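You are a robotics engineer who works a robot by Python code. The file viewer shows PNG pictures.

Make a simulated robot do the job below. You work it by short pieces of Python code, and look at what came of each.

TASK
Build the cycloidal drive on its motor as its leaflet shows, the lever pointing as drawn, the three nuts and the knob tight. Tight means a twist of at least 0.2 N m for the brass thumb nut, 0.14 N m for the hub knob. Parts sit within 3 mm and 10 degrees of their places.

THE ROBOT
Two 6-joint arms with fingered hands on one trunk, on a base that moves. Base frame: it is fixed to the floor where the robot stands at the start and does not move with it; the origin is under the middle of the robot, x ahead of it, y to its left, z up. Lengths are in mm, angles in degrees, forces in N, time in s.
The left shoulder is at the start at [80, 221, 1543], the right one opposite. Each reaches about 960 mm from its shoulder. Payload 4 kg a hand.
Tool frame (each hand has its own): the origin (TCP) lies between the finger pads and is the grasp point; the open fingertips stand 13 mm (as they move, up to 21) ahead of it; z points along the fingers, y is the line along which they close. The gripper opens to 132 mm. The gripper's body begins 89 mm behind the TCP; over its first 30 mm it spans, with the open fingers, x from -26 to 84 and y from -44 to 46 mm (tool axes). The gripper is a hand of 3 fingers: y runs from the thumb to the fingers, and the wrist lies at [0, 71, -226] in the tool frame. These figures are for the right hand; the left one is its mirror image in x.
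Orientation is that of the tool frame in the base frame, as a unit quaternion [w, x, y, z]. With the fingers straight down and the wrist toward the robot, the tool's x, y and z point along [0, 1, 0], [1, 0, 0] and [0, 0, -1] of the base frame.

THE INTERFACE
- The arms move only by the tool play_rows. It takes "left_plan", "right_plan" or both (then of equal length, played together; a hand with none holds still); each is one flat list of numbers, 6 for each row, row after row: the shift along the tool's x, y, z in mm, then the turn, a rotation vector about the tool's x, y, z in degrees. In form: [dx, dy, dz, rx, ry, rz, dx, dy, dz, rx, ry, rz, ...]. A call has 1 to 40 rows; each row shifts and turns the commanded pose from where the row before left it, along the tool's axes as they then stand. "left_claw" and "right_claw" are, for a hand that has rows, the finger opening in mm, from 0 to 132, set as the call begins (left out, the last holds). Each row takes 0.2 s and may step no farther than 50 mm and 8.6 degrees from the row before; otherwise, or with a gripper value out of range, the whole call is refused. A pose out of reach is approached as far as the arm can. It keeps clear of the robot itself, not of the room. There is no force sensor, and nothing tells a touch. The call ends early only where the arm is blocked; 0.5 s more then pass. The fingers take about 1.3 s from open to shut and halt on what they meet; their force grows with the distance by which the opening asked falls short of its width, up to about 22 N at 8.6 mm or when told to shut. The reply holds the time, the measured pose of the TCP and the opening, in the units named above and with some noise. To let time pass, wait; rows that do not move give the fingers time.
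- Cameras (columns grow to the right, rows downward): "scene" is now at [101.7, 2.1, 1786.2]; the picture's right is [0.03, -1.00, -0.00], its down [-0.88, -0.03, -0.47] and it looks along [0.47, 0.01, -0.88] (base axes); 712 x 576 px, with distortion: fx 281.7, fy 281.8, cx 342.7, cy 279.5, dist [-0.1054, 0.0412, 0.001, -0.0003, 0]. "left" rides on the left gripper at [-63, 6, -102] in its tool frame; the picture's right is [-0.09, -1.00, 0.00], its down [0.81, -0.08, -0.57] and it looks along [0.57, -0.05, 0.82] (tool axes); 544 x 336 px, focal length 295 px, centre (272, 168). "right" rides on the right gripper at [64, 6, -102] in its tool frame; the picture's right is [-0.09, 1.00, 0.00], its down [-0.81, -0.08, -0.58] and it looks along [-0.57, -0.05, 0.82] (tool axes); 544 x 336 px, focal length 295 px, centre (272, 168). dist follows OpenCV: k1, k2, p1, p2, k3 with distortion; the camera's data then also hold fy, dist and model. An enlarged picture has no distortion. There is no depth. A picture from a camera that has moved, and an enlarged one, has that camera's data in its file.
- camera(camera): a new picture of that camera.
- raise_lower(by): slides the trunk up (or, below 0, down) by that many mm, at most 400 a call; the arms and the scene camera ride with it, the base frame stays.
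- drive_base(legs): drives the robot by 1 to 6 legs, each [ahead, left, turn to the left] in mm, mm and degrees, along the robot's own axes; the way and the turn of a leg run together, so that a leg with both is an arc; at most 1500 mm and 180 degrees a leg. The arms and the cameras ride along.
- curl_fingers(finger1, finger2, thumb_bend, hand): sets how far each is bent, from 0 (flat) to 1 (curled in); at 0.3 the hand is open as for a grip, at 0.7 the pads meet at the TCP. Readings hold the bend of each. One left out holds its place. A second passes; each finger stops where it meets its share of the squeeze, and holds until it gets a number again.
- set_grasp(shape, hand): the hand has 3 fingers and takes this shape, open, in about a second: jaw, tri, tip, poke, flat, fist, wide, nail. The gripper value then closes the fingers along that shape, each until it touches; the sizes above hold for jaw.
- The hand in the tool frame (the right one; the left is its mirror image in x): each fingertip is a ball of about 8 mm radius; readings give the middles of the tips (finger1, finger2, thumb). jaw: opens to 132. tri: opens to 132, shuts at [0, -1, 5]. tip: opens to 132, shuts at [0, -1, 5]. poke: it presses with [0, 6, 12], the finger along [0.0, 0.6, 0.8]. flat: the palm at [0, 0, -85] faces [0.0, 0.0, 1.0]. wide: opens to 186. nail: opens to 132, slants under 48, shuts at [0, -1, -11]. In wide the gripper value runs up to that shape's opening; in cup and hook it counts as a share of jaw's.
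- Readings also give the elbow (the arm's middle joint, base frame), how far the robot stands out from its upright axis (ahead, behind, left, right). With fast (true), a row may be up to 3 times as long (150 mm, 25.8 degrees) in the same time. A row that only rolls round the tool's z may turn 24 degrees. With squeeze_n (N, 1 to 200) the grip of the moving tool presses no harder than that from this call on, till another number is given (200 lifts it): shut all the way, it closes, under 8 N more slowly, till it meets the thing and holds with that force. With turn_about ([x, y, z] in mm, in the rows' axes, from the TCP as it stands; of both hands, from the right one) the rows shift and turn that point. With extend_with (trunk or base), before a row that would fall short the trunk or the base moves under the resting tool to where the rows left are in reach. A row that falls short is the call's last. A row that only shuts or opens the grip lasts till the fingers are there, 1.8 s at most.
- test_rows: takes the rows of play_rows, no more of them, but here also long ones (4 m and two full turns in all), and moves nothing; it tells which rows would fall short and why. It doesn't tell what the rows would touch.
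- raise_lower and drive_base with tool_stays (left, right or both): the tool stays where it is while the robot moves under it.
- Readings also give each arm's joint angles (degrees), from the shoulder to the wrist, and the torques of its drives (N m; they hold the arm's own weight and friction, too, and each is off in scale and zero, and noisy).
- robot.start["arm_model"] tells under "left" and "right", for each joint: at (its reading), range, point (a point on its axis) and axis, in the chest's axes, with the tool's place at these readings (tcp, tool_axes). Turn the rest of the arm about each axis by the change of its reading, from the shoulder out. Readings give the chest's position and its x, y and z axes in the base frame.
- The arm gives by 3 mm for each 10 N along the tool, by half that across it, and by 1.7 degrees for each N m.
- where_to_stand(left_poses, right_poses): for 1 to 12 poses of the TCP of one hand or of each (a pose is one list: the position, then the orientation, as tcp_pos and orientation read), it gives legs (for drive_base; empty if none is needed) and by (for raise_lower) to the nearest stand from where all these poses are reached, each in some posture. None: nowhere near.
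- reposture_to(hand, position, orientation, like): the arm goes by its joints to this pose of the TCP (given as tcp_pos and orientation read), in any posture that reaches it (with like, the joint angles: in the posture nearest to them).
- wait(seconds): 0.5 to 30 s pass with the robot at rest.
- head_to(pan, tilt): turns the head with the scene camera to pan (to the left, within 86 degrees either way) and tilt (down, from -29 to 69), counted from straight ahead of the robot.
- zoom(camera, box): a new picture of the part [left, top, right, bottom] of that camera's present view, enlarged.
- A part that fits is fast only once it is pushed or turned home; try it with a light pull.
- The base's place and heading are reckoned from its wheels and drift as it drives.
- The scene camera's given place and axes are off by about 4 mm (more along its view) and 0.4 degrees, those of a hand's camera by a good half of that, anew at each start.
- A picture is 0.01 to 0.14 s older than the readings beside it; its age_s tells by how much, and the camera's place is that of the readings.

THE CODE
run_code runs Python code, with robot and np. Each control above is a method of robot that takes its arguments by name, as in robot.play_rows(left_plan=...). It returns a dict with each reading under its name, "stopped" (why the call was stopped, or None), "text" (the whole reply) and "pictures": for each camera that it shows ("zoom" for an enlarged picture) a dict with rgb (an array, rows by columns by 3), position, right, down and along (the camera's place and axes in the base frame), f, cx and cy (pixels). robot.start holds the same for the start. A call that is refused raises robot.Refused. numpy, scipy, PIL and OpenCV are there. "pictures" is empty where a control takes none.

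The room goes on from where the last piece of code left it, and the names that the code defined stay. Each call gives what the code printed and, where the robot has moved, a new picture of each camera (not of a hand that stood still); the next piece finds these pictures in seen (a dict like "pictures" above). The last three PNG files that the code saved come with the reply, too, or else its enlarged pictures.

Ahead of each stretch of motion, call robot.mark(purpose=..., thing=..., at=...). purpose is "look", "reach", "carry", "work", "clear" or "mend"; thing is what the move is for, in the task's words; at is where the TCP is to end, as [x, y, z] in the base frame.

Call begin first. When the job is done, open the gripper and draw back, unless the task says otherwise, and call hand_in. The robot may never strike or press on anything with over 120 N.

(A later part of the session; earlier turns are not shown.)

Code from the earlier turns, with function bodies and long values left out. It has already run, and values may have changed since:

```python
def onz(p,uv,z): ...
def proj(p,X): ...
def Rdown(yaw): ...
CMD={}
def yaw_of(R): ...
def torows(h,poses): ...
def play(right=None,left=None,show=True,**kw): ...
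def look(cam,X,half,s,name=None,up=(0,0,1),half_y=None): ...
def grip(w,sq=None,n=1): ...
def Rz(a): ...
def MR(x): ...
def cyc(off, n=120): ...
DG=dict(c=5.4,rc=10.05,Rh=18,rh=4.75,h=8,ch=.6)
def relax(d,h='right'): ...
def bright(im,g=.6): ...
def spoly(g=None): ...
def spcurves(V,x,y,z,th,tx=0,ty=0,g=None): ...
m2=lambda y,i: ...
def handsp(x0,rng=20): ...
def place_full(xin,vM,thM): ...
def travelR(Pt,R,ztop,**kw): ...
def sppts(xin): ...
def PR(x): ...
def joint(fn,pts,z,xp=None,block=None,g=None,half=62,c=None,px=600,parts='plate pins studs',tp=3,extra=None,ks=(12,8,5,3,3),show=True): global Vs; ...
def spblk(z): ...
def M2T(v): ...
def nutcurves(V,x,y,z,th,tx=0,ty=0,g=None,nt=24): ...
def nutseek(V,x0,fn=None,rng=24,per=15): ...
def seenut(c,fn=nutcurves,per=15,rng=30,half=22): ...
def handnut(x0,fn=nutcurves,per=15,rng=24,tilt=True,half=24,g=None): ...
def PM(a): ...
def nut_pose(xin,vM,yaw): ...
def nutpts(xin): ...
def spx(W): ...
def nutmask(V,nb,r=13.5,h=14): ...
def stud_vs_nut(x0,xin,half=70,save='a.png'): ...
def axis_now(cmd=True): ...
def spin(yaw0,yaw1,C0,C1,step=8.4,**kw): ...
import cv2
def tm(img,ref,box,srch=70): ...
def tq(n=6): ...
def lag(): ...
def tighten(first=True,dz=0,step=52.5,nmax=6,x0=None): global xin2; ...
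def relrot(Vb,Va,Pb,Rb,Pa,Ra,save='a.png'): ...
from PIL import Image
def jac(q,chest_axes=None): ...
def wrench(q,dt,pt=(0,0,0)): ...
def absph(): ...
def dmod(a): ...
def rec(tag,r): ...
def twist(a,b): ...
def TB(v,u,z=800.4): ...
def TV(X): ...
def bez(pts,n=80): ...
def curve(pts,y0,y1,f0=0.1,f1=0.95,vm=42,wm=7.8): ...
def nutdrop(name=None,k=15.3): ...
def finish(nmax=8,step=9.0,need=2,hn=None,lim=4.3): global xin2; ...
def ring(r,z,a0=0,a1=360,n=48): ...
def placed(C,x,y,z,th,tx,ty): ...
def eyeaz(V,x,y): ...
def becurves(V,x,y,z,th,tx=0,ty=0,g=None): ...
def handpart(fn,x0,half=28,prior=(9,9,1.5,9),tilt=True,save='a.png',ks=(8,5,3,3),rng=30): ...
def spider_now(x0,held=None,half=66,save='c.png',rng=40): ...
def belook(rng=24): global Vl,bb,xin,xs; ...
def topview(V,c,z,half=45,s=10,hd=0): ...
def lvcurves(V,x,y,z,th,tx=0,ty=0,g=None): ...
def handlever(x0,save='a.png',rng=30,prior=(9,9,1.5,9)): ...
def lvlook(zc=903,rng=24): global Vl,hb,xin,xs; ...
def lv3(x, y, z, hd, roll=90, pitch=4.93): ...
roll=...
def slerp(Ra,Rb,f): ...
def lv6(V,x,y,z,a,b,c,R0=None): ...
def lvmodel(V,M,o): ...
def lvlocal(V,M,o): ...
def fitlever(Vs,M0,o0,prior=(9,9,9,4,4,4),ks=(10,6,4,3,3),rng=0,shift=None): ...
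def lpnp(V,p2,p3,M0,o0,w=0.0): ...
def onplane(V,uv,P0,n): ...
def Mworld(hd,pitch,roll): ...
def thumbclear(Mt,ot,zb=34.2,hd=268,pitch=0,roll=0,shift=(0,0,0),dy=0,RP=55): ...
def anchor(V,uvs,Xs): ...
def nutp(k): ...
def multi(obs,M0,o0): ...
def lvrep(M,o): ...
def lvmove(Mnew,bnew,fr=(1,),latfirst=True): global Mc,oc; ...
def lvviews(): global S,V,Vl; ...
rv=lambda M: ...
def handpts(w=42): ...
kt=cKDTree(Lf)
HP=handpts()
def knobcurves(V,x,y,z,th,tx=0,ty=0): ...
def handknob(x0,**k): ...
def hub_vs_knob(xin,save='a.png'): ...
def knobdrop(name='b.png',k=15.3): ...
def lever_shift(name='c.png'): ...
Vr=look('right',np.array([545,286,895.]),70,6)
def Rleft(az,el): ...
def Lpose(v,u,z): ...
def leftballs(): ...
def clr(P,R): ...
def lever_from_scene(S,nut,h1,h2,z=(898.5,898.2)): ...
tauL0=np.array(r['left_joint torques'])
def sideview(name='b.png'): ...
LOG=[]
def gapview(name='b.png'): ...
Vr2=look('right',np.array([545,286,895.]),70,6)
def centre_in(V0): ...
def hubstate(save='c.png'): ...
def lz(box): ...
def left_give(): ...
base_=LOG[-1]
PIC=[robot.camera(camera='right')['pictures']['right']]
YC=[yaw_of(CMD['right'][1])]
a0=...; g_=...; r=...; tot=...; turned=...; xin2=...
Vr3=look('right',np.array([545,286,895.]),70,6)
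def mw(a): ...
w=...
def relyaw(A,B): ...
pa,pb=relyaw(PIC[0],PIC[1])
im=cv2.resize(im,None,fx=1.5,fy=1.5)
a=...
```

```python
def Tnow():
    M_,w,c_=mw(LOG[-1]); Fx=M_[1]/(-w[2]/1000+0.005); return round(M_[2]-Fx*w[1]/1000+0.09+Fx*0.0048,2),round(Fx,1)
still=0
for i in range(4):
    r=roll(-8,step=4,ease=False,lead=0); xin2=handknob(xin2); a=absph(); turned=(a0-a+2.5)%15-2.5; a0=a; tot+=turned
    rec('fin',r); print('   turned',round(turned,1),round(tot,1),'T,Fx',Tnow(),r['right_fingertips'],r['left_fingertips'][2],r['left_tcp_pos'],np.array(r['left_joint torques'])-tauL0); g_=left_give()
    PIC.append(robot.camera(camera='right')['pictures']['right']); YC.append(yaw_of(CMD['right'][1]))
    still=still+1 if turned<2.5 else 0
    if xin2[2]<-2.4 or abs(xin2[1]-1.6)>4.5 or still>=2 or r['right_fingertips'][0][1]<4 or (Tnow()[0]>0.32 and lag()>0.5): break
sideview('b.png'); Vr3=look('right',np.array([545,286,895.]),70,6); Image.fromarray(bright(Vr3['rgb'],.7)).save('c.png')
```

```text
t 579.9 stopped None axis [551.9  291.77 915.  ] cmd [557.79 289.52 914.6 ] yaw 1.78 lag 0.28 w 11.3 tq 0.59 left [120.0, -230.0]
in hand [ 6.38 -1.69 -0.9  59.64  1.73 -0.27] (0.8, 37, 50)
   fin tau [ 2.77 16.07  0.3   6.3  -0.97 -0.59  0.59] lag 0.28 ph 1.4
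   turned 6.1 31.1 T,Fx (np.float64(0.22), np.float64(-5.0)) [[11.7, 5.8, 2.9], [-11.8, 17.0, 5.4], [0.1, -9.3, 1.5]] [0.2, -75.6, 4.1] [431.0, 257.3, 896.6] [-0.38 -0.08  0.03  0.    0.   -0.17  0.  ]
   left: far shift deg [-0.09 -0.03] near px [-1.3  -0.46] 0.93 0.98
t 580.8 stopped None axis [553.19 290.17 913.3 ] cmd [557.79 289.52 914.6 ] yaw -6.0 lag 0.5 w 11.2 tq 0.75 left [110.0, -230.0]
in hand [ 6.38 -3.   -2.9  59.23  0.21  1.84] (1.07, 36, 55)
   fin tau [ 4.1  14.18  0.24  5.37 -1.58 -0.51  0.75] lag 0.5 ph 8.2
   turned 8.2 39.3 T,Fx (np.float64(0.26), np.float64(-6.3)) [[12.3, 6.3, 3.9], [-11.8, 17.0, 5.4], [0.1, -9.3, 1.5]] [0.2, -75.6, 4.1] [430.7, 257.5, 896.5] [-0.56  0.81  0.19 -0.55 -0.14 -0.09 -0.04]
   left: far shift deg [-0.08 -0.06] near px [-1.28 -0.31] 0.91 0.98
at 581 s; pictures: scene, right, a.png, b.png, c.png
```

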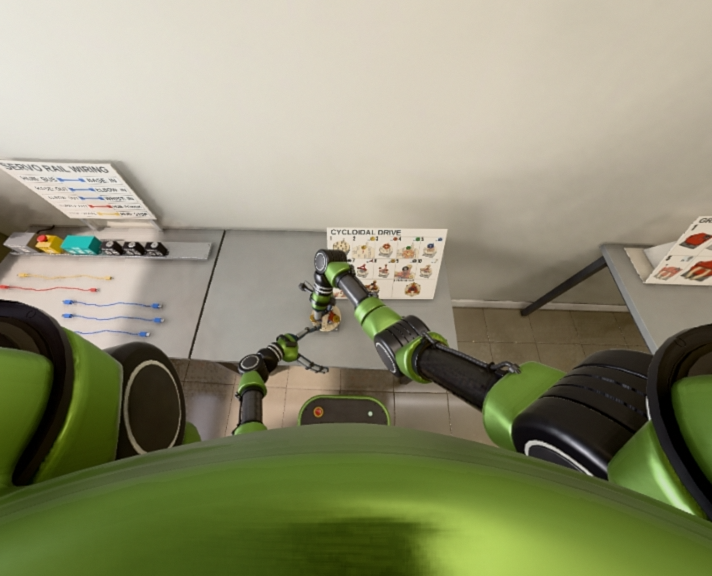

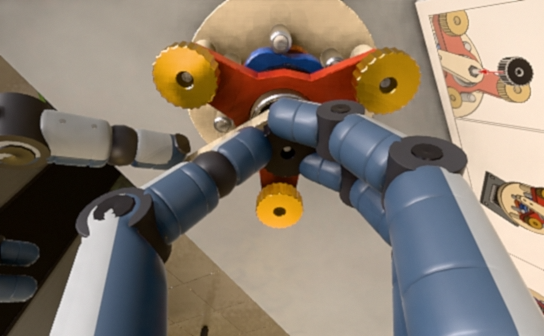

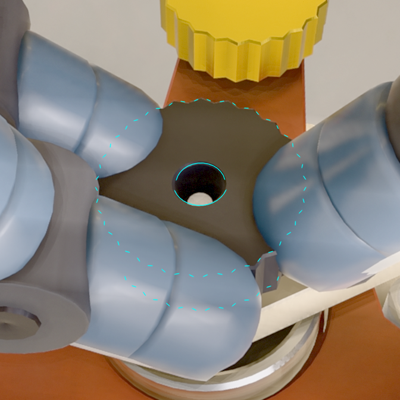

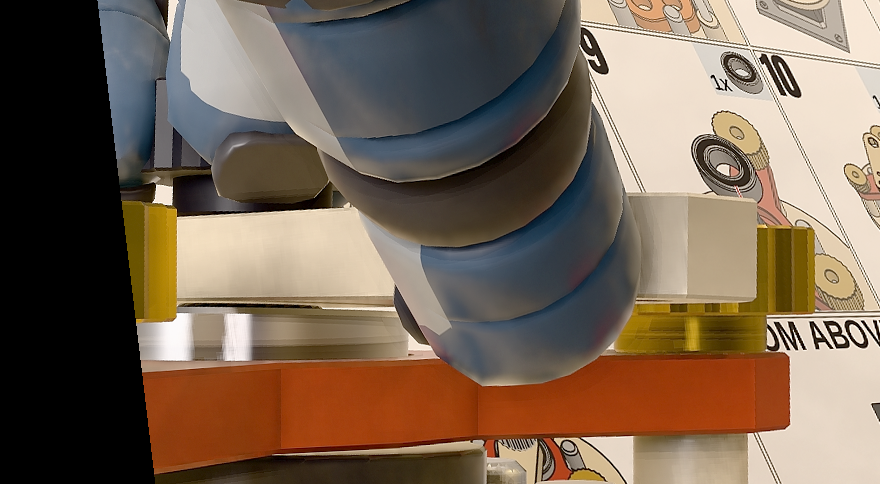

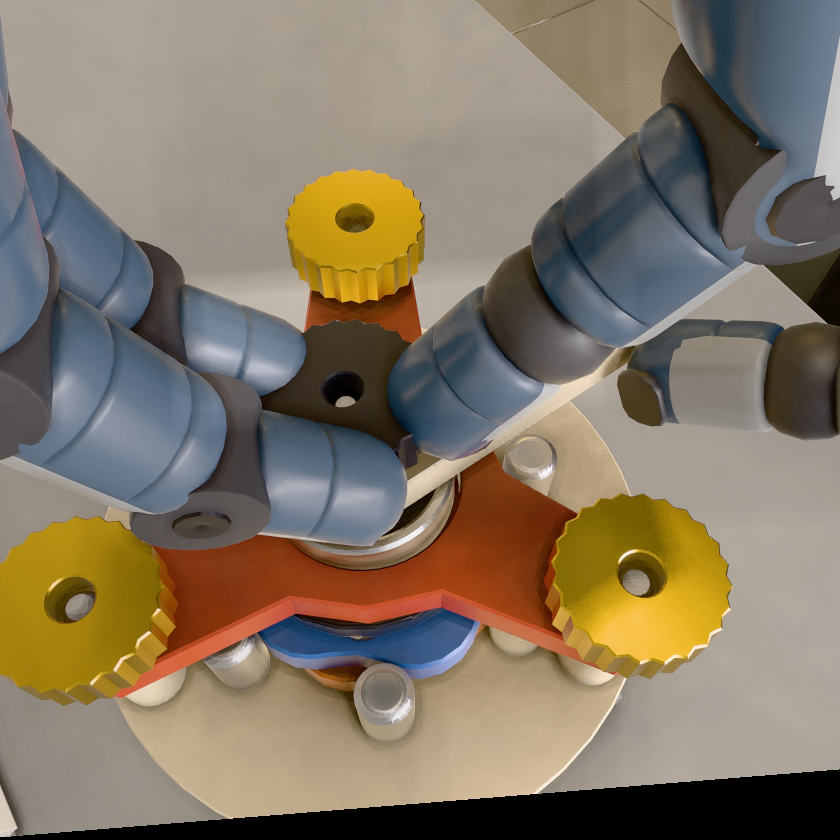

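```python
xin2=np.array([6.38,-1.8,-0.9,59.3,1.5,-0.3])
r=roll(-10,step=5,ease=False,lead=0); xin2=handnut(xin2,fn=knobcurves,g=.5,tilt=False); a=absph(); turned=(a0-a+2.5)%15-2.5; a0=a; tot+=turned
rec('fin',r); print('   turned',round(turned,1),round(tot,1),'T,Fx',Tnow(),r['right_fingertips'],r['left_fingertips'][2],r['left_tcp_pos'],np.array(r['left_joint torques'])-tauL0); g_=left_give()
PIC.append(robot.camera(camera='right')['pictures']['right']); YC.append(yaw_of(CMD['right'][1]))
sideview('b.png'); Vr3=look('right',np.array([545,286,895.]),70,6); Image.fromarray(bright(Vr3['rgb'],.7)).save('c.png')
BOXES=[[440,20,530,76],[450,150,540,206],[150,45,240,101],[340,50,430,106],[0,230,90,286],[170,270,260,326]]
ZLOAD=[robot.zoom(camera='right',box=b)['pictures']['zoom'] for b in BOXES]
```

```text
t 581.8 stopped None axis [554.92 293.6  913.1 ] cmd [557.79 289.52 914.6 ] yaw -15.85 lag 0.65 w 10.8 tq 1.1 left [100.0, -240.0]
in hand [ 6.06 -4.31 -2.26 69.18] (1.0, 30, 51)
   fin tau [ 3.8  12.44  0.11  5.2  -1.32 -1.66  1.1 ] lag 0.65 ph 8.3
   turned -0.1 39.2 T,Fx (np.float64(0.27), np.float64(-9.8)) [[12.3, 3.5, 3.3], [-12.0, 16.7, 5.6], [0.1, -9.3, 1.5]] [0.2, -75.6, 4.1] [431.2, 257.6, 896.4] [ 0.4  -0.07  0.14 -0.22 -0.07 -0.29 -0.09]
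   left: far shift deg [-0.09 -0.06] near px [-2.09 -0.01] 0.94 0.98
at 582 s; pictures: scene, right, a.png, b.png, c.png
```

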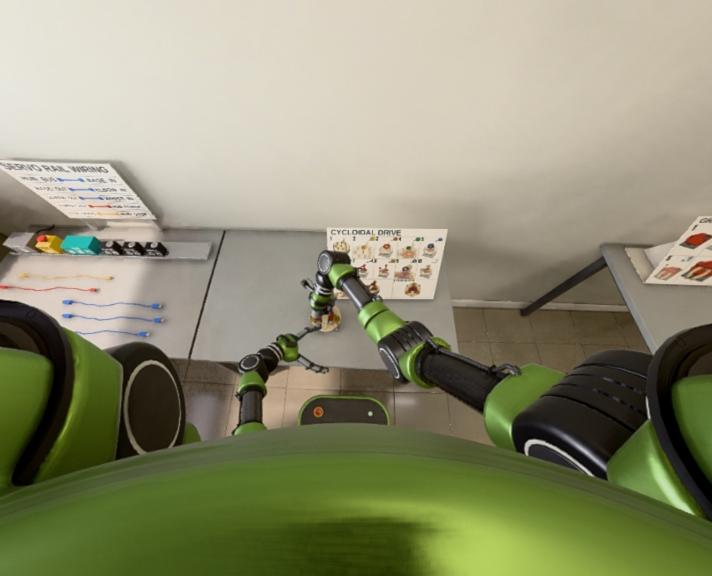

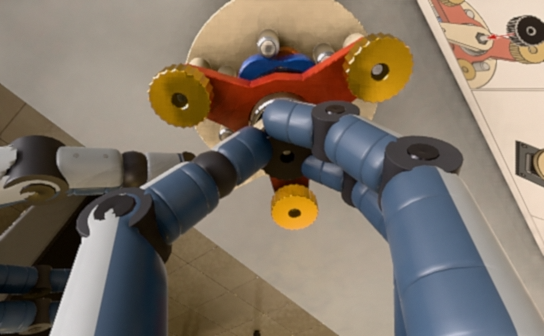

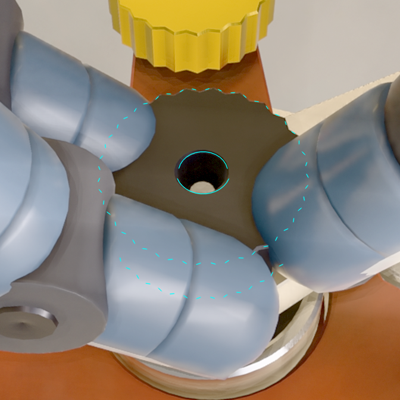

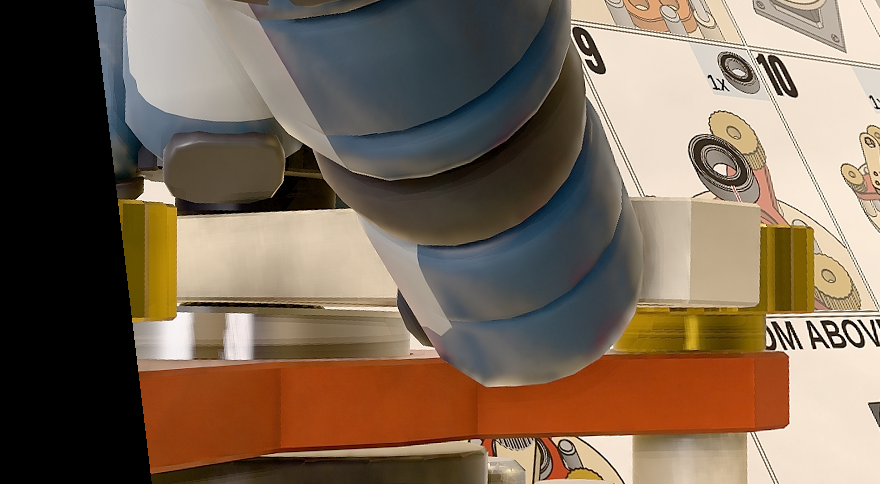

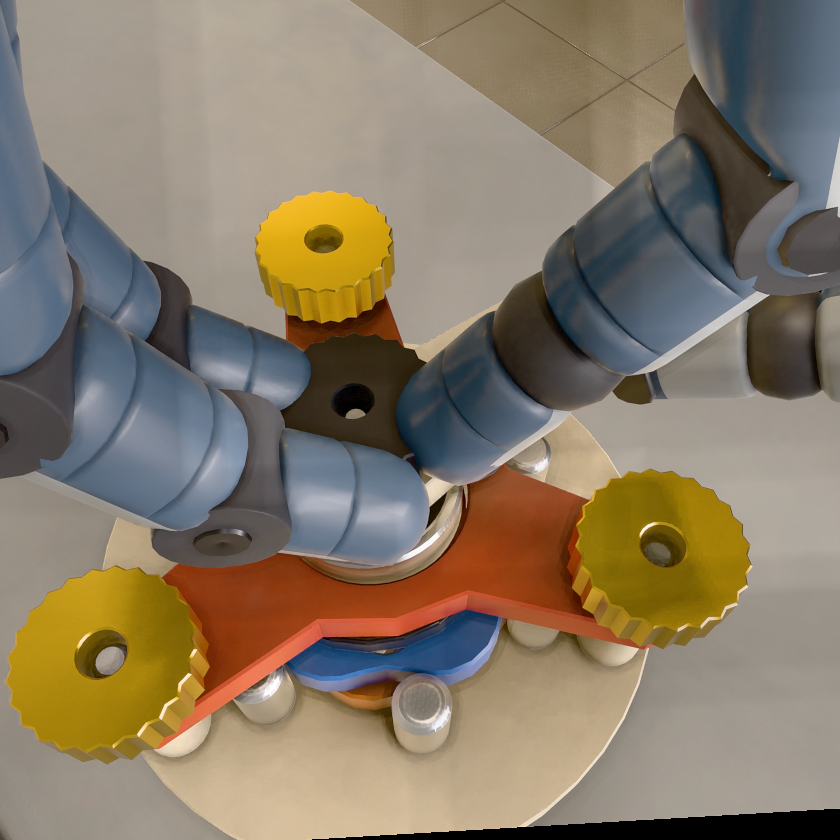

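```python
robot.mark(purpose='clear',thing='hub knob',at=[float(v) for v in np.round(CMD['right'][0]+[0,0,60])])
lag_load=lag(); r=grip(32,200); xin2=handknob(np.r_[4.0,1.0,-0.5,xin2[3],0,0]); rec('free',r); print(Tnow(),'lag',lag_load,lag()); left_give()
ZFREE=[robot.zoom(camera='right',box=b)['pictures']['zoom'] for b in BOXES]
for a_,b_,bx in zip(ZLOAD,ZFREE,BOXES):
    d_,q_=tm(b_['rgb'],a_['rgb'],(150,90,394,246),85); print(bx,np.round(d_/6.04,2),round(q_,2))
Image.fromarray(np.vstack([np.hstack([z['rgb'] for z in ZLOAD[:3]]),np.hstack([z['rgb'] for z in ZFREE[:3]]),np.hstack([z['rgb'] for z in ZLOAD[3:]]),np.hstack([z['rgb'] for z in ZFREE[3:]])])).save('a.png')
sideview('b.png'); Vr4=look('right',np.array([545,286,895.]),70,6); Image.fromarray(bright(Vr4['rgb'],.7)).save('c.png')
```

```text
right t 583.4 pos [553.8 288.6 914.1] err [-1.88 -1.55 -0.5 ] rot err [-0.07  0.09  0.08] yaw -16.4 w 32.0
[[12.5, 24.8, 4.9], [-12.5, 24.0, 5.3], [-0.2, -25.1, 3.8]] [0.6, 0.6, 0.6]
in hand [ 3.54  1.75 -0.78 74.98  1.73  0.49] (0.5, 120, 154)
   free tau [-0.84 14.55  0.35  6.15  0.39 -0.36 -0.07] lag 0.08 ph 13.6
(np.float64(-0.04), np.float64(-0.3)) lag 0.6521855384748392 0.0794542297751093
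   left: far shift deg [ 0.   -0.02] near px [-0.64 -0.55] 0.93 0.98
[440, 20, 530, 76] [-0.68 -8.59] 0.83
[450, 150, 540, 206] [-11.26  14.07] 0.72
[150, 45, 240, 101] [-4.85 -7.62] 0.91
[340, 50, 430, 106] [ -3.63 -10.45] 0.87
[0, 230, 90, 286] [-14.07  -9.93] 0.16
[170, 270, 260, 326] [ 2.06 -0.77] 0.96
at 583 s; pictures: scene, right, a.png, b.png, c.png
```

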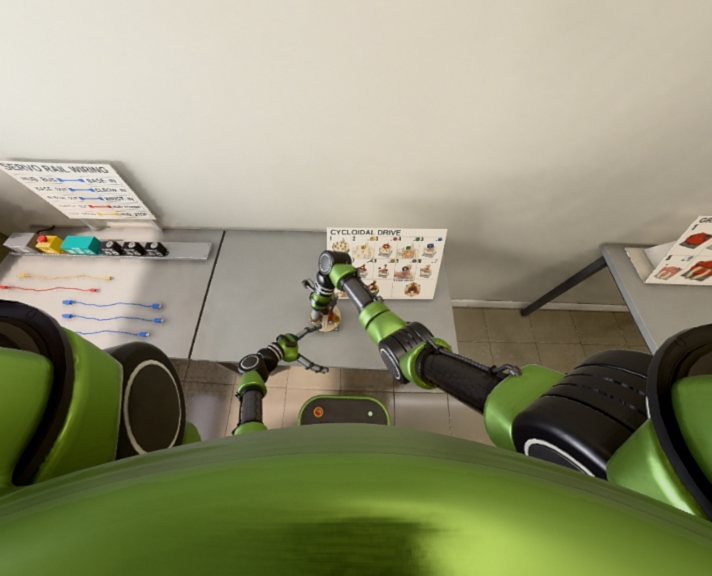

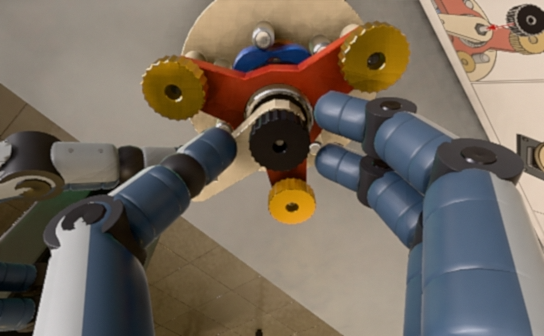

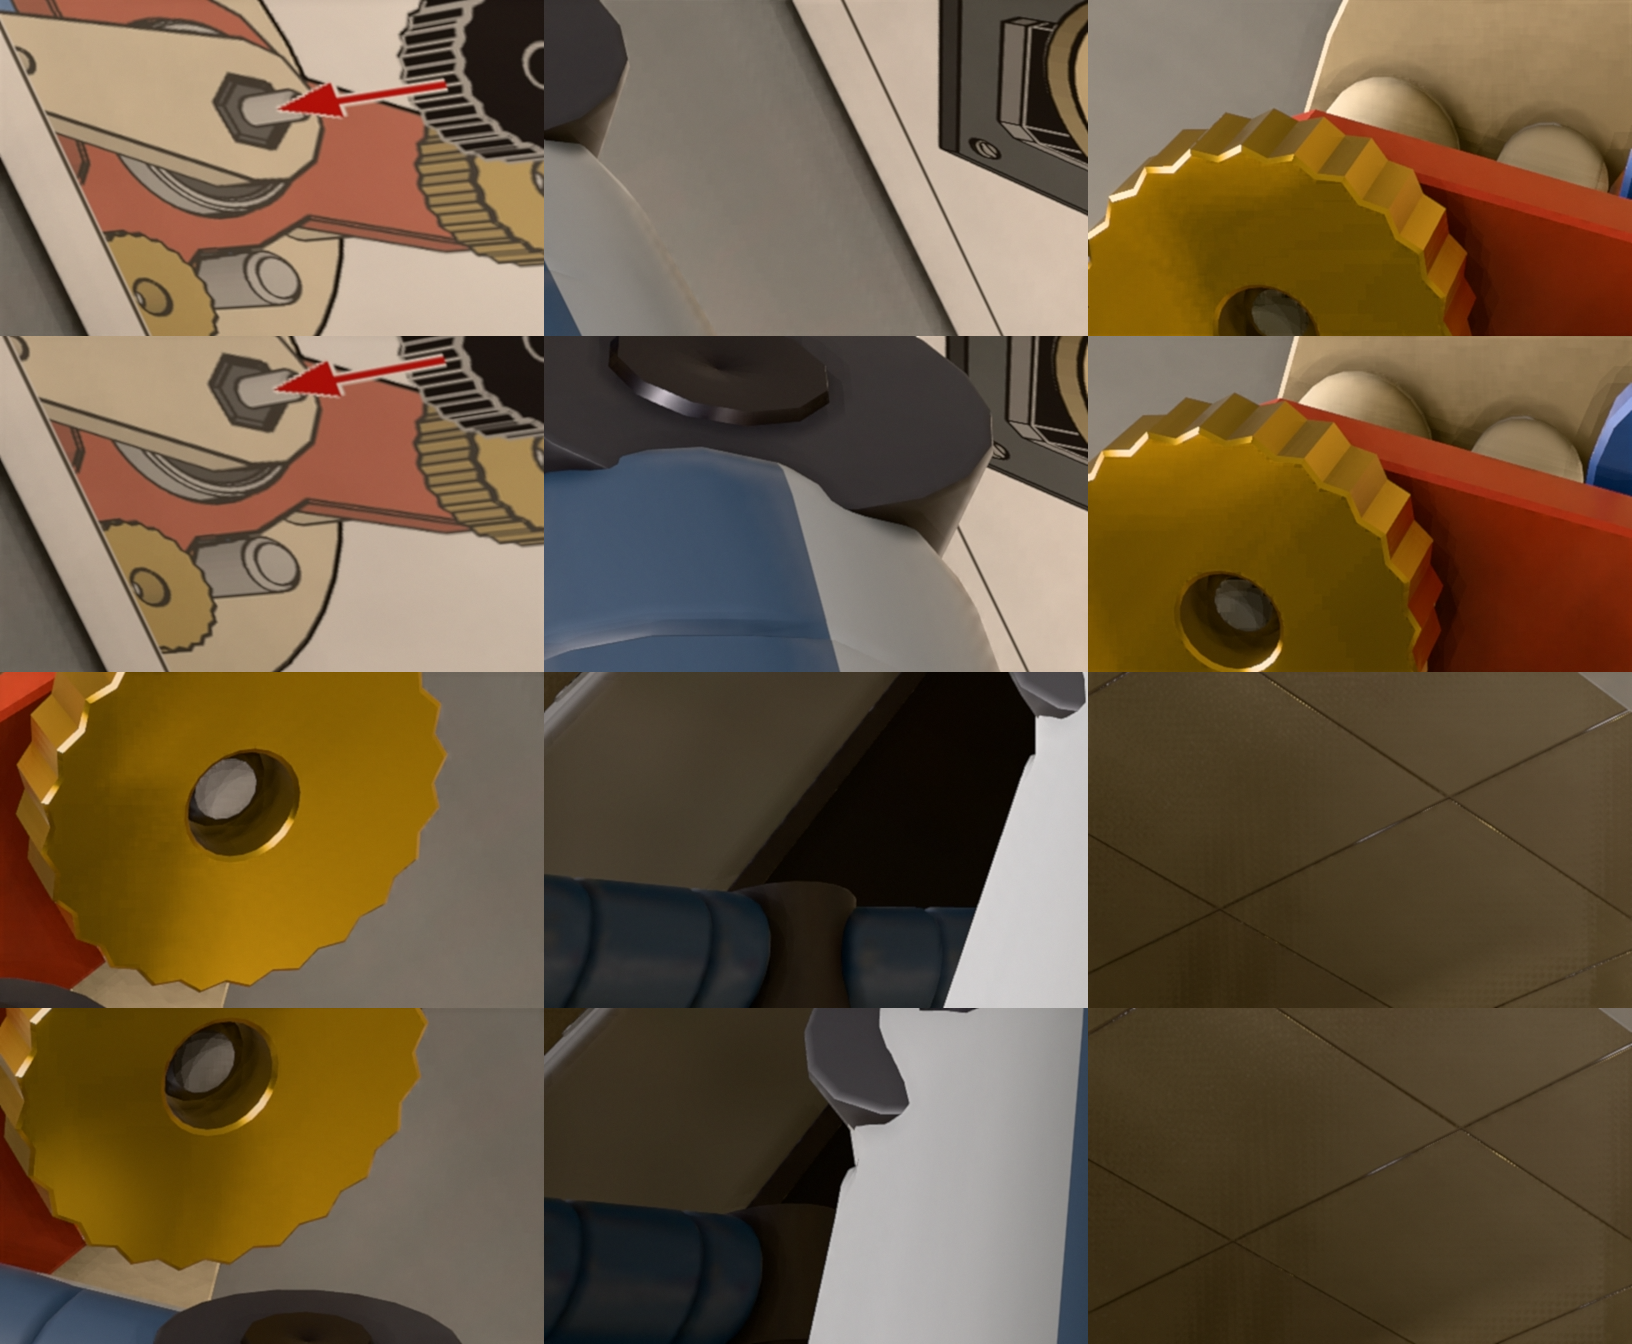

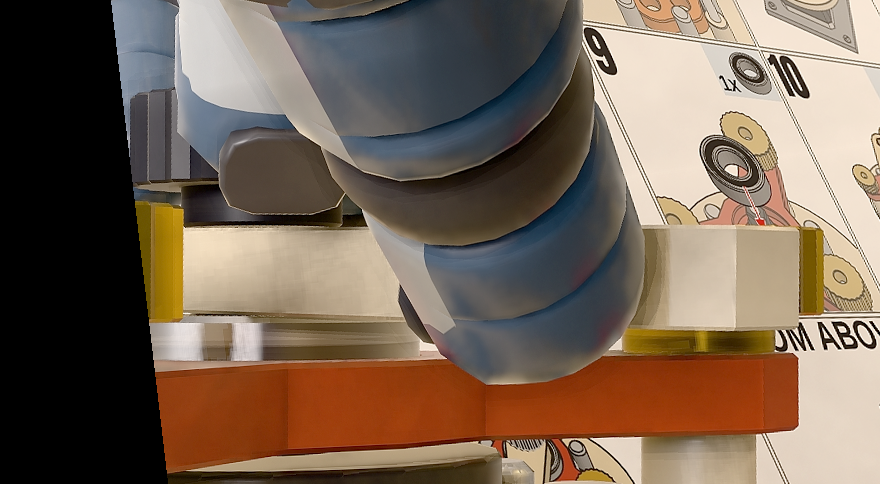

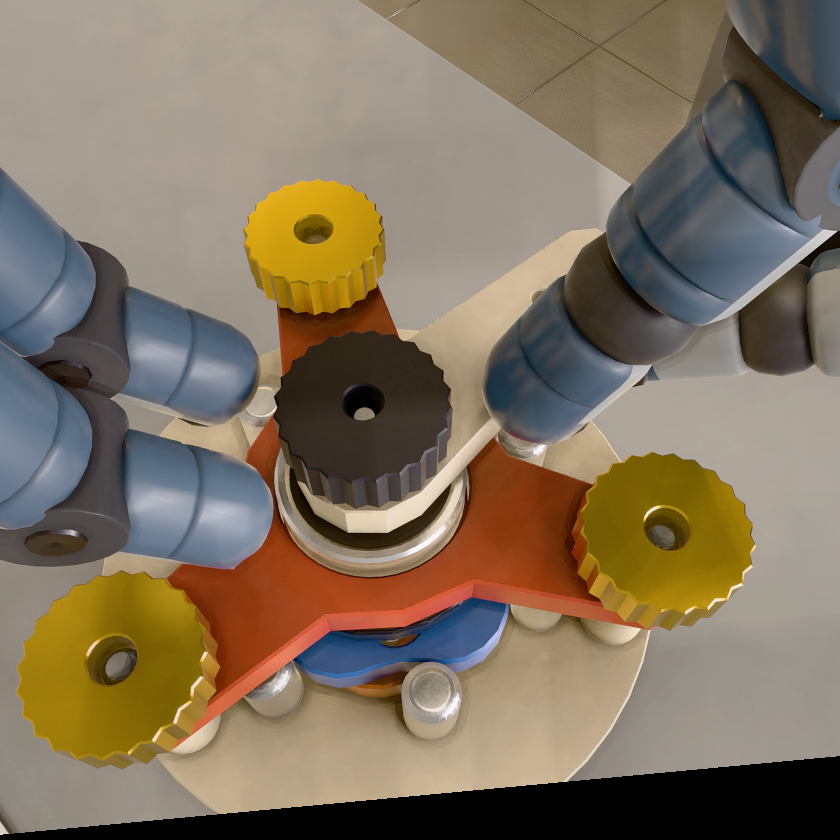

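```python
S=look('scene',np.array([535,290,895.]),80,6,'a.png')
Ca=centre_in(Vr4); print(Ca)
zt=Ca[2]-44.2+16.3
im=bright(topview(Vr4,Ca,zt,half=42,s=11,hd=17.2),.7).copy()
def blue_outline(phi,dth=0):
    # M frame: x to the right, y ahead; phi = turn of the cam from its place in the leaflet
    o=cyc(DG['c'],240)@Rz(30-phi/6+dth).T+np.array([-2*np.cos(np.radians(phi)),-2*np.sin(np.radians(phi)),0]); return o
def ov(im,o,col,s=11,half=42):
    cv2.polylines(im,[np.round(np.c_[(half+o[:,0])*s,(half-o[:,1])*s]*8).astype(np.int32)],True,col,1,cv2.LINE_AA,3)
ov(im,blue_outline(0),(0,255,0)); ov(im,blue_outline(-30),(255,255,0)); ov(im,blue_outline(30),(255,0,255))
for k in range(7): 
    a=np.radians(360/7*k); cv2.circle(im,(int((42+33*np.cos(a))*11),int((42-33*np.sin(a))*11)),55,(0,255,255),1)
Image.fromarray(im).save('b.png')
```

```text
[80.69 80.67 80.83]
[556.22 289.59 900.3 ]
at 583 s; pictures: a.png, b.png
```

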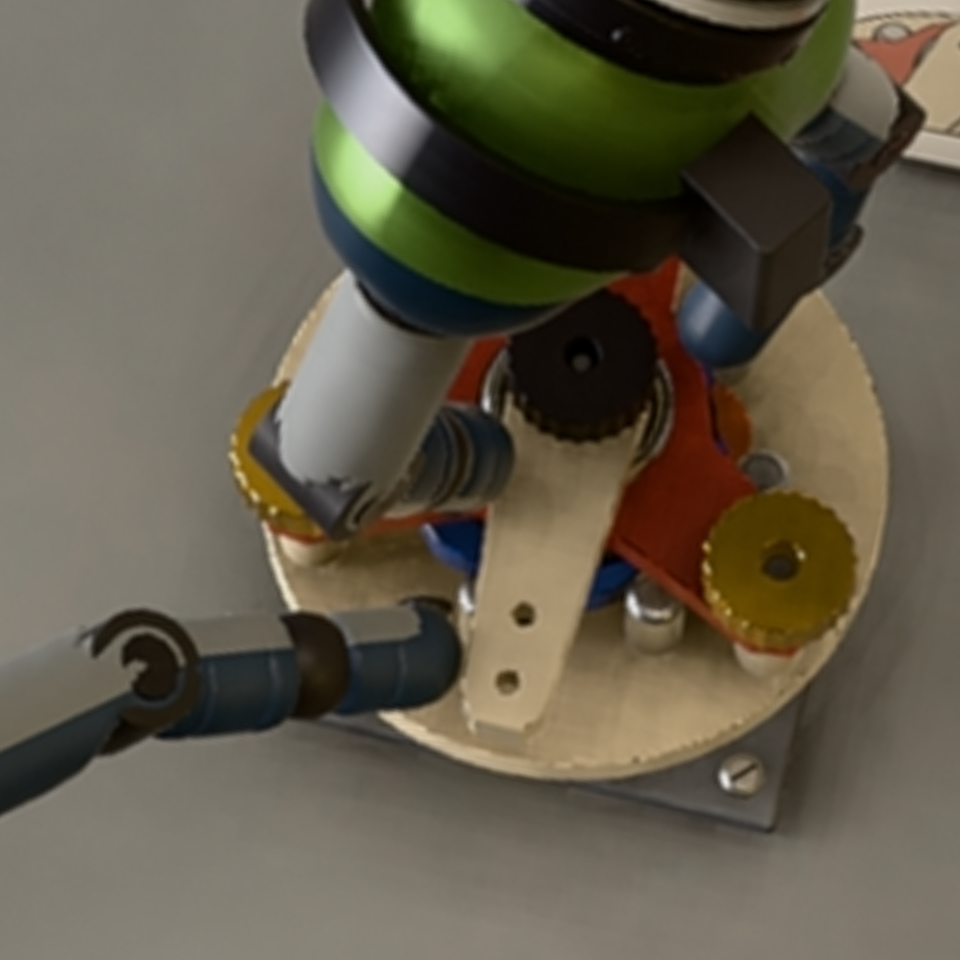

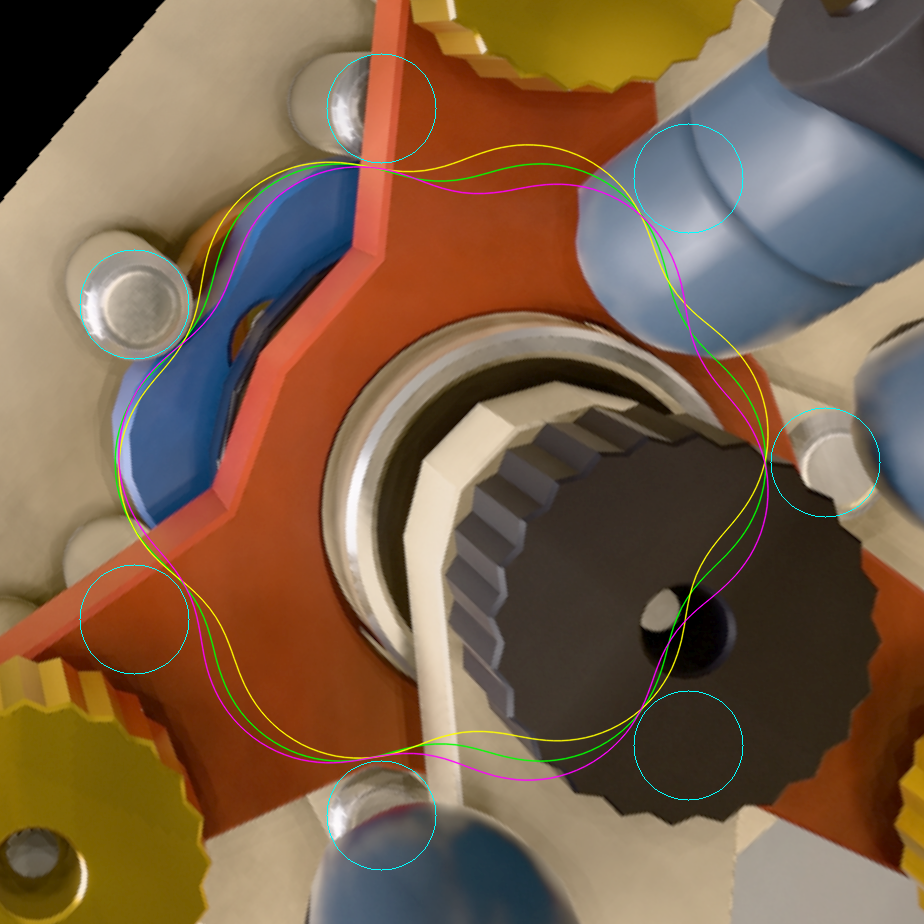

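```python
k0=onz(S,(581,352),913.5)[:2]; n3=onz(S,(781,563),901.5)[:2]; print('nut3 dir',np.degrees(np.arctan2(*(n3-k0)[::-1]))%360,np.linalg.norm(n3-k0))
for uv in ((524,614),(508,681)):
    p=onz(S,uv,899.5)[:2]-k0; print(np.linalg.norm(p),np.degrees(np.arctan2(p[1],p[0]))%360)
def Mpt(o,C0,z): return np.c_[C0[:2]+(np.c_[o[:,1],-o[:,0]]@Rz(17.2)[:2,:2].T),np.full(len(o),z)]
zp=Ca[2]-44.2
Vz=look('right',Mpt(np.array([[-24.,13,0]]),Ca,zp+12)[0],24,20)
def over(Vz,C0,zp,phis=((0,(0,255,0)),(25,(255,0,255))),zs=(15.7,)):
    im=bright(Vz['rgb'],.7).copy()
    def pl(X,col): cv2.polylines(im,[np.round(proj(Vz,X)*8).astype(np.int32)],True,col,1,cv2.LINE_AA,3)
    for phi,col in phis:
        for z in zs: pl(Mpt(blue_outline(phi),C0,zp+z),col)
    t=np.linspace(0,2*np.pi,40)
    for k in range(7):
        a=np.radians(360/7*k); pl(Mpt(np.c_[33*np.cos(a)+5*np.cos(t),33*np.sin(a)+5*np.sin(t),0*t],C0,zp),(0,255,255))
    return im
Image.fromarray(np.hstack([bright(Vz['rgb'],.7),over(Vz,Ca,zp,zs=(15.7,8.8))])).save('a.png')
```

```text
nut3 dir 256.5545405962879 46.33940836045598
41.87074865777329 198.30934835500477
53.79516761422466 198.33690388244986
at 583 s; pictures: a.png
```

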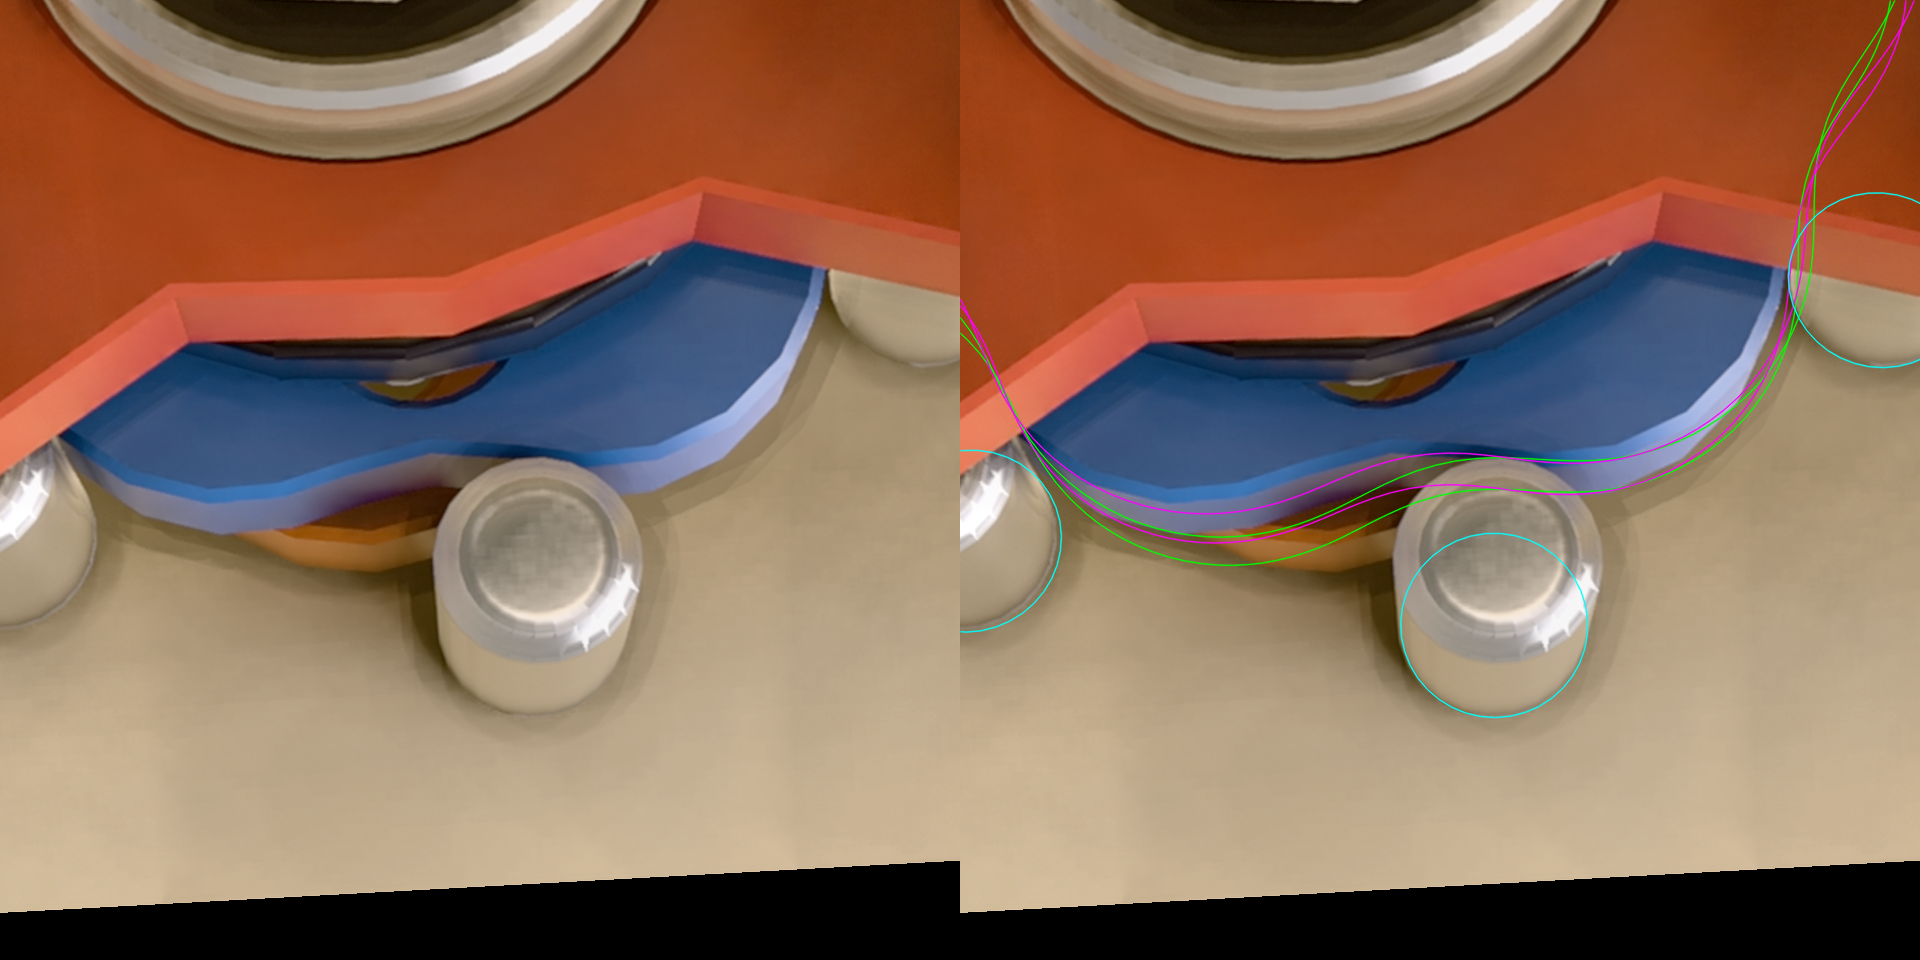

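```python
def reproj(V0,X,half,s):
    # virtual view from the same eye, aimed at X
    E=V0['position']; al=(X-E)/np.linalg.norm(X-E); rt=np.cross(al,[0,0,1.]); rt/=np.linalg.norm(rt); dn=np.cross(al,rt); n=int(2*half*s); f=s*np.linalg.norm(X-E)
    g=(np.arange(n)-n/2+0.5)/f; D=al+g[None,:,None]*rt+g[:,None,None]*dn
    uv=proj(V0,E+100*D.reshape(-1,3)).reshape(n,n,2).astype(np.float32)
    return dict(rgb=cv2.remap(V0['rgb'],uv[...,0],uv[...,1],cv2.INTER_CUBIC),position=E,right=rt,down=dn,along=al,f=f,cx=n/2-0.5,cy=n/2-0.5)
Cb=centre_in(Vr); Ca2=centre_in(Vr2); ims=[]
for V0,C0,ph in ((Vr,Cb,((0,(0,255,0)),(30,(255,0,255)))),(Vr2,Ca2,((-30,(0,255,0)),(-60,(255,0,255))))):
    zp_=C0[2]-44.2; Vq=reproj(V0,Mpt(np.array([[24.,13,0]]),C0,zp_+12)[0],24,20)
    ims.append(np.vstack([bright(Vq['rgb'],.7)[200:760],over(Vq,C0,zp_,phis=ph,zs=(15.7,))[200:760]]))
Image.fromarray(np.hstack(ims)).save('a.png')
```

```text
[80.66 80.78 80.65]
[81.2  81.22 81.13]
at 583 s; pictures: a.png
```

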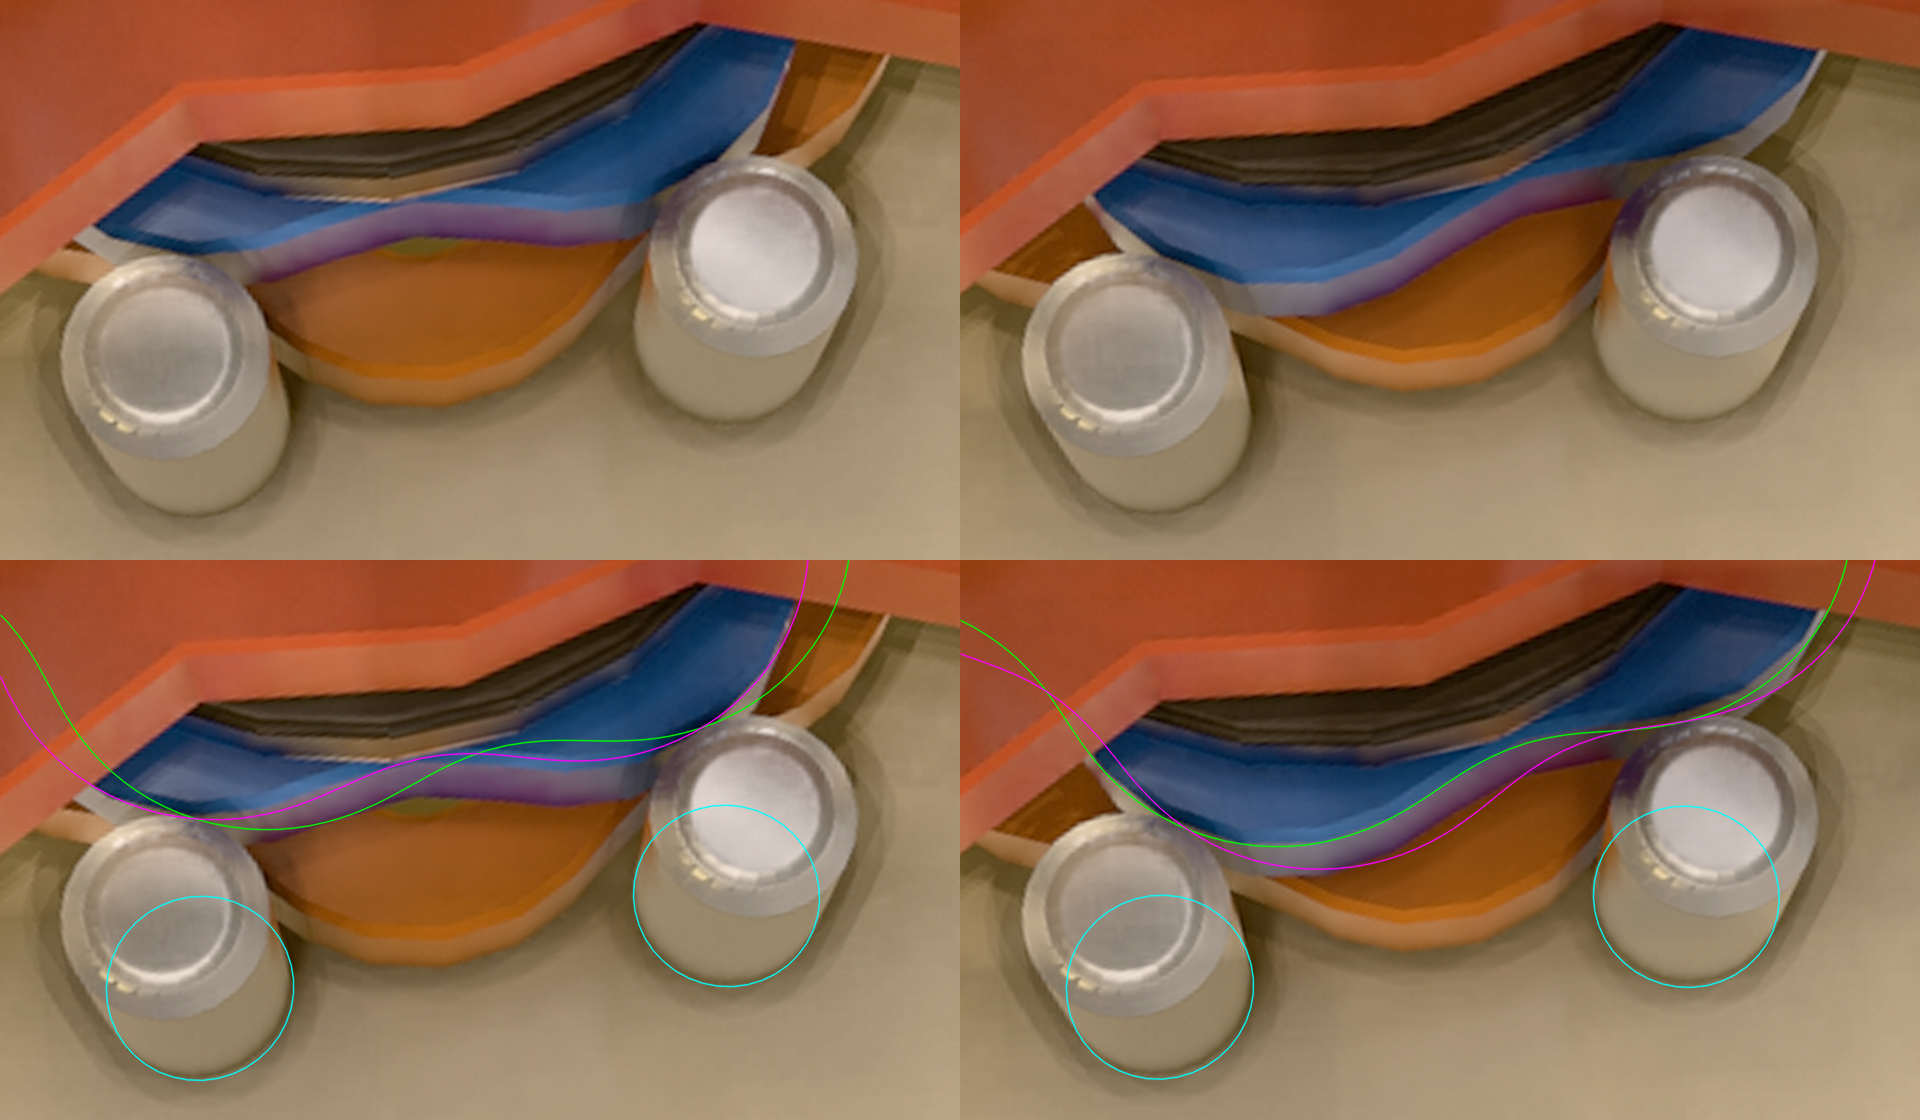

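```python
P,R=CMD['right']; PLf,RLf=CMD['left']
n=9; tt=np.linspace(0,1,n+1)[1:]; e=tt*tt*(3-2*tt)
Br=np.array(bez([P,P+[0,0,70],P+TB(-10,-20,115),P+TB(-45,-135,125)],201)); Bl=np.array(bez([PLf,PLf+TB(-4,45,12),PLf+TB(10,95,45),PLf+TB(45,140,70)],201))
psR=relax([(P,R)]+[(Br[int(round(k*200))],R) for k in e])[1:]; psL=[(Bl[int(round(k*200))],RLf) for k in e]
print([int(kt.query(HP@R_.T+p)[0].min()) for p,R_ in psR],[float(clr(*p)[1]) for p in psL])
t=robot.test_rows(right_plan=torows('right',psR),left_plan=torows('left',psL)); print(t['text'])
if 'every row is in reach' in t['text']:
    robot.mark(purpose='clear',thing='hub knob and lever',at=[float(v) for v in np.round(psR[-1][0])])
    r=play(right=psR,left=psL)
    S=look('scene',np.array([550,288,890.]),85,6,'a.png')
    Vl=look('left',np.array([548,290,872.]),75,7,half_y=55); Image.fromarray(bright(Vl['rgb'],.75)).save('b.png')
    Vr5=look('right',np.array([550,288,885.]),80,6); Image.fromarray(bright(Vr5['rgb'],.75)).save('c.png')
```

```text
tilt up to 14.7
[126, 133, 142, 151, 161, 174, 189, 199, 199] [12.1, 10.5, 10.7, 23.5, 45.5, 68.5, 89.9, 104.5, 110.2]
right hand would fall short: row 9 (row 9: joint 5 at its end (1 is at the shoulder); short by 11.0 mm and 13.0 degrees; no clear posture reaches the last pose from here; it does with the base 200.0 mm ahead and 0.0 to the left; it does with the tool turned by [7.0, -13.0, 0.0] degrees about the base axes; with extend_with the robot looks for a place from which the rows are in reach)
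left fingertips at the last pose, as now bent (base frame): [[366.0, 372.0, 954.0], [371.0, 361.0, 975.0], [501.0, 436.0, 965.0]]
right fingertips at the last pose, as now bent (base frame): [[575.0, 152.0, 1034.0], [568.0, 129.0, 1034.0], [525.0, 154.0, 1035.0]]
at 583 s; pictures: scene
```

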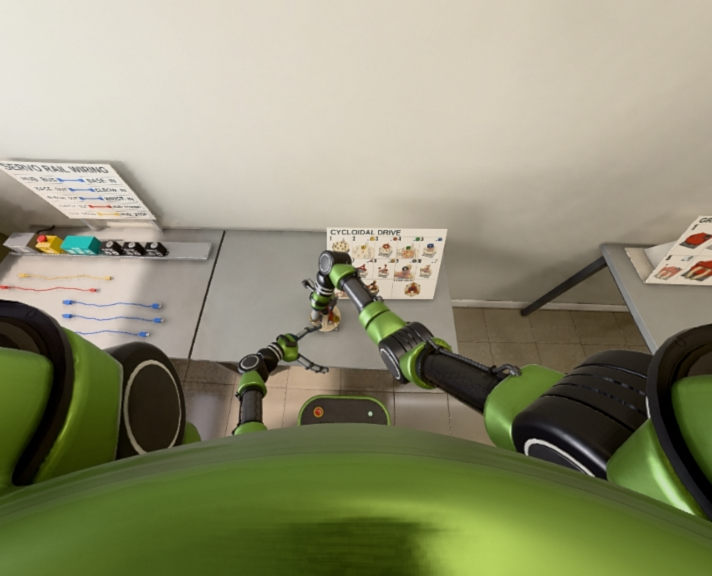

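```python
n=11; tt=np.linspace(0,1,n+1)[1:]; e=tt*tt*(3-2*tt); y0=yaw_of(R)
Br=np.array(bez([P,P+[0,0,65],P+TB(-5,-15,100),P+TB(-25,-135,110)],201))
g=np.clip((tt-0.25)/0.75,0,1)
psR=[(Br[int(round(k*200))],Rdown(y0-62*gg)) for k,gg in zip(e,g)]; psL=[(Bl[int(round(k*200))],RLf) for k in e]
print([int(kt.query(HP@R_.T+p)[0].min()) for p,R_ in psR],[round(p[2]) for p,R_ in psR])
t=robot.test_rows(right_plan=torows('right',psR),left_plan=torows('left',psL)); print(t['text'])
if 'every row is in reach' in t['text']:
    robot.mark(purpose='clear',thing='hub knob and lever',at=[float(v) for v in np.round(psR[-1][0])])
    r=play(right=psR,left=psL,right_claw=60)
    S=look('scene',np.array([550,288,890.]),85,6,'a.png')
    Vl=look('left',np.array([548,290,872.]),75,7,half_y=55); Image.fromarray(bright(Vl['rgb'],.75)).save('b.png')
```

```text
[125, 129, 135, 138, 143, 150, 160, 171, 182, 190, 190] [919, 931, 948, 965, 982, 997, 1009, 1016, 1022, 1024, 1025]
every row is in reach
left fingertips at the last pose, as now bent (base frame): [[365.0, 372.0, 954.0], [371.0, 361.0, 975.0], [501.0, 436.0, 965.0]]
right fingertips at the last pose, as now bent (base frame): [[584.0, 132.0, 1019.0], [561.0, 127.0, 1019.0], [563.0, 177.0, 1020.0]]
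right t 586.2 pos [ 566.7  153.5 1023.4] err [-5.02 -0.29 -1.2 ] rot err [ 0.13 -0.1  -0.02] yaw -78.5 w 59.6
left t 586.2 pos [431.4 403.6 967. ] err [-1.11 -0.61 -0.36] rot err [-0.12  0.03  0.07] yaw -152.6 w 130.6
at 586 s; pictures: scene, right, left, a.png, b.png
```

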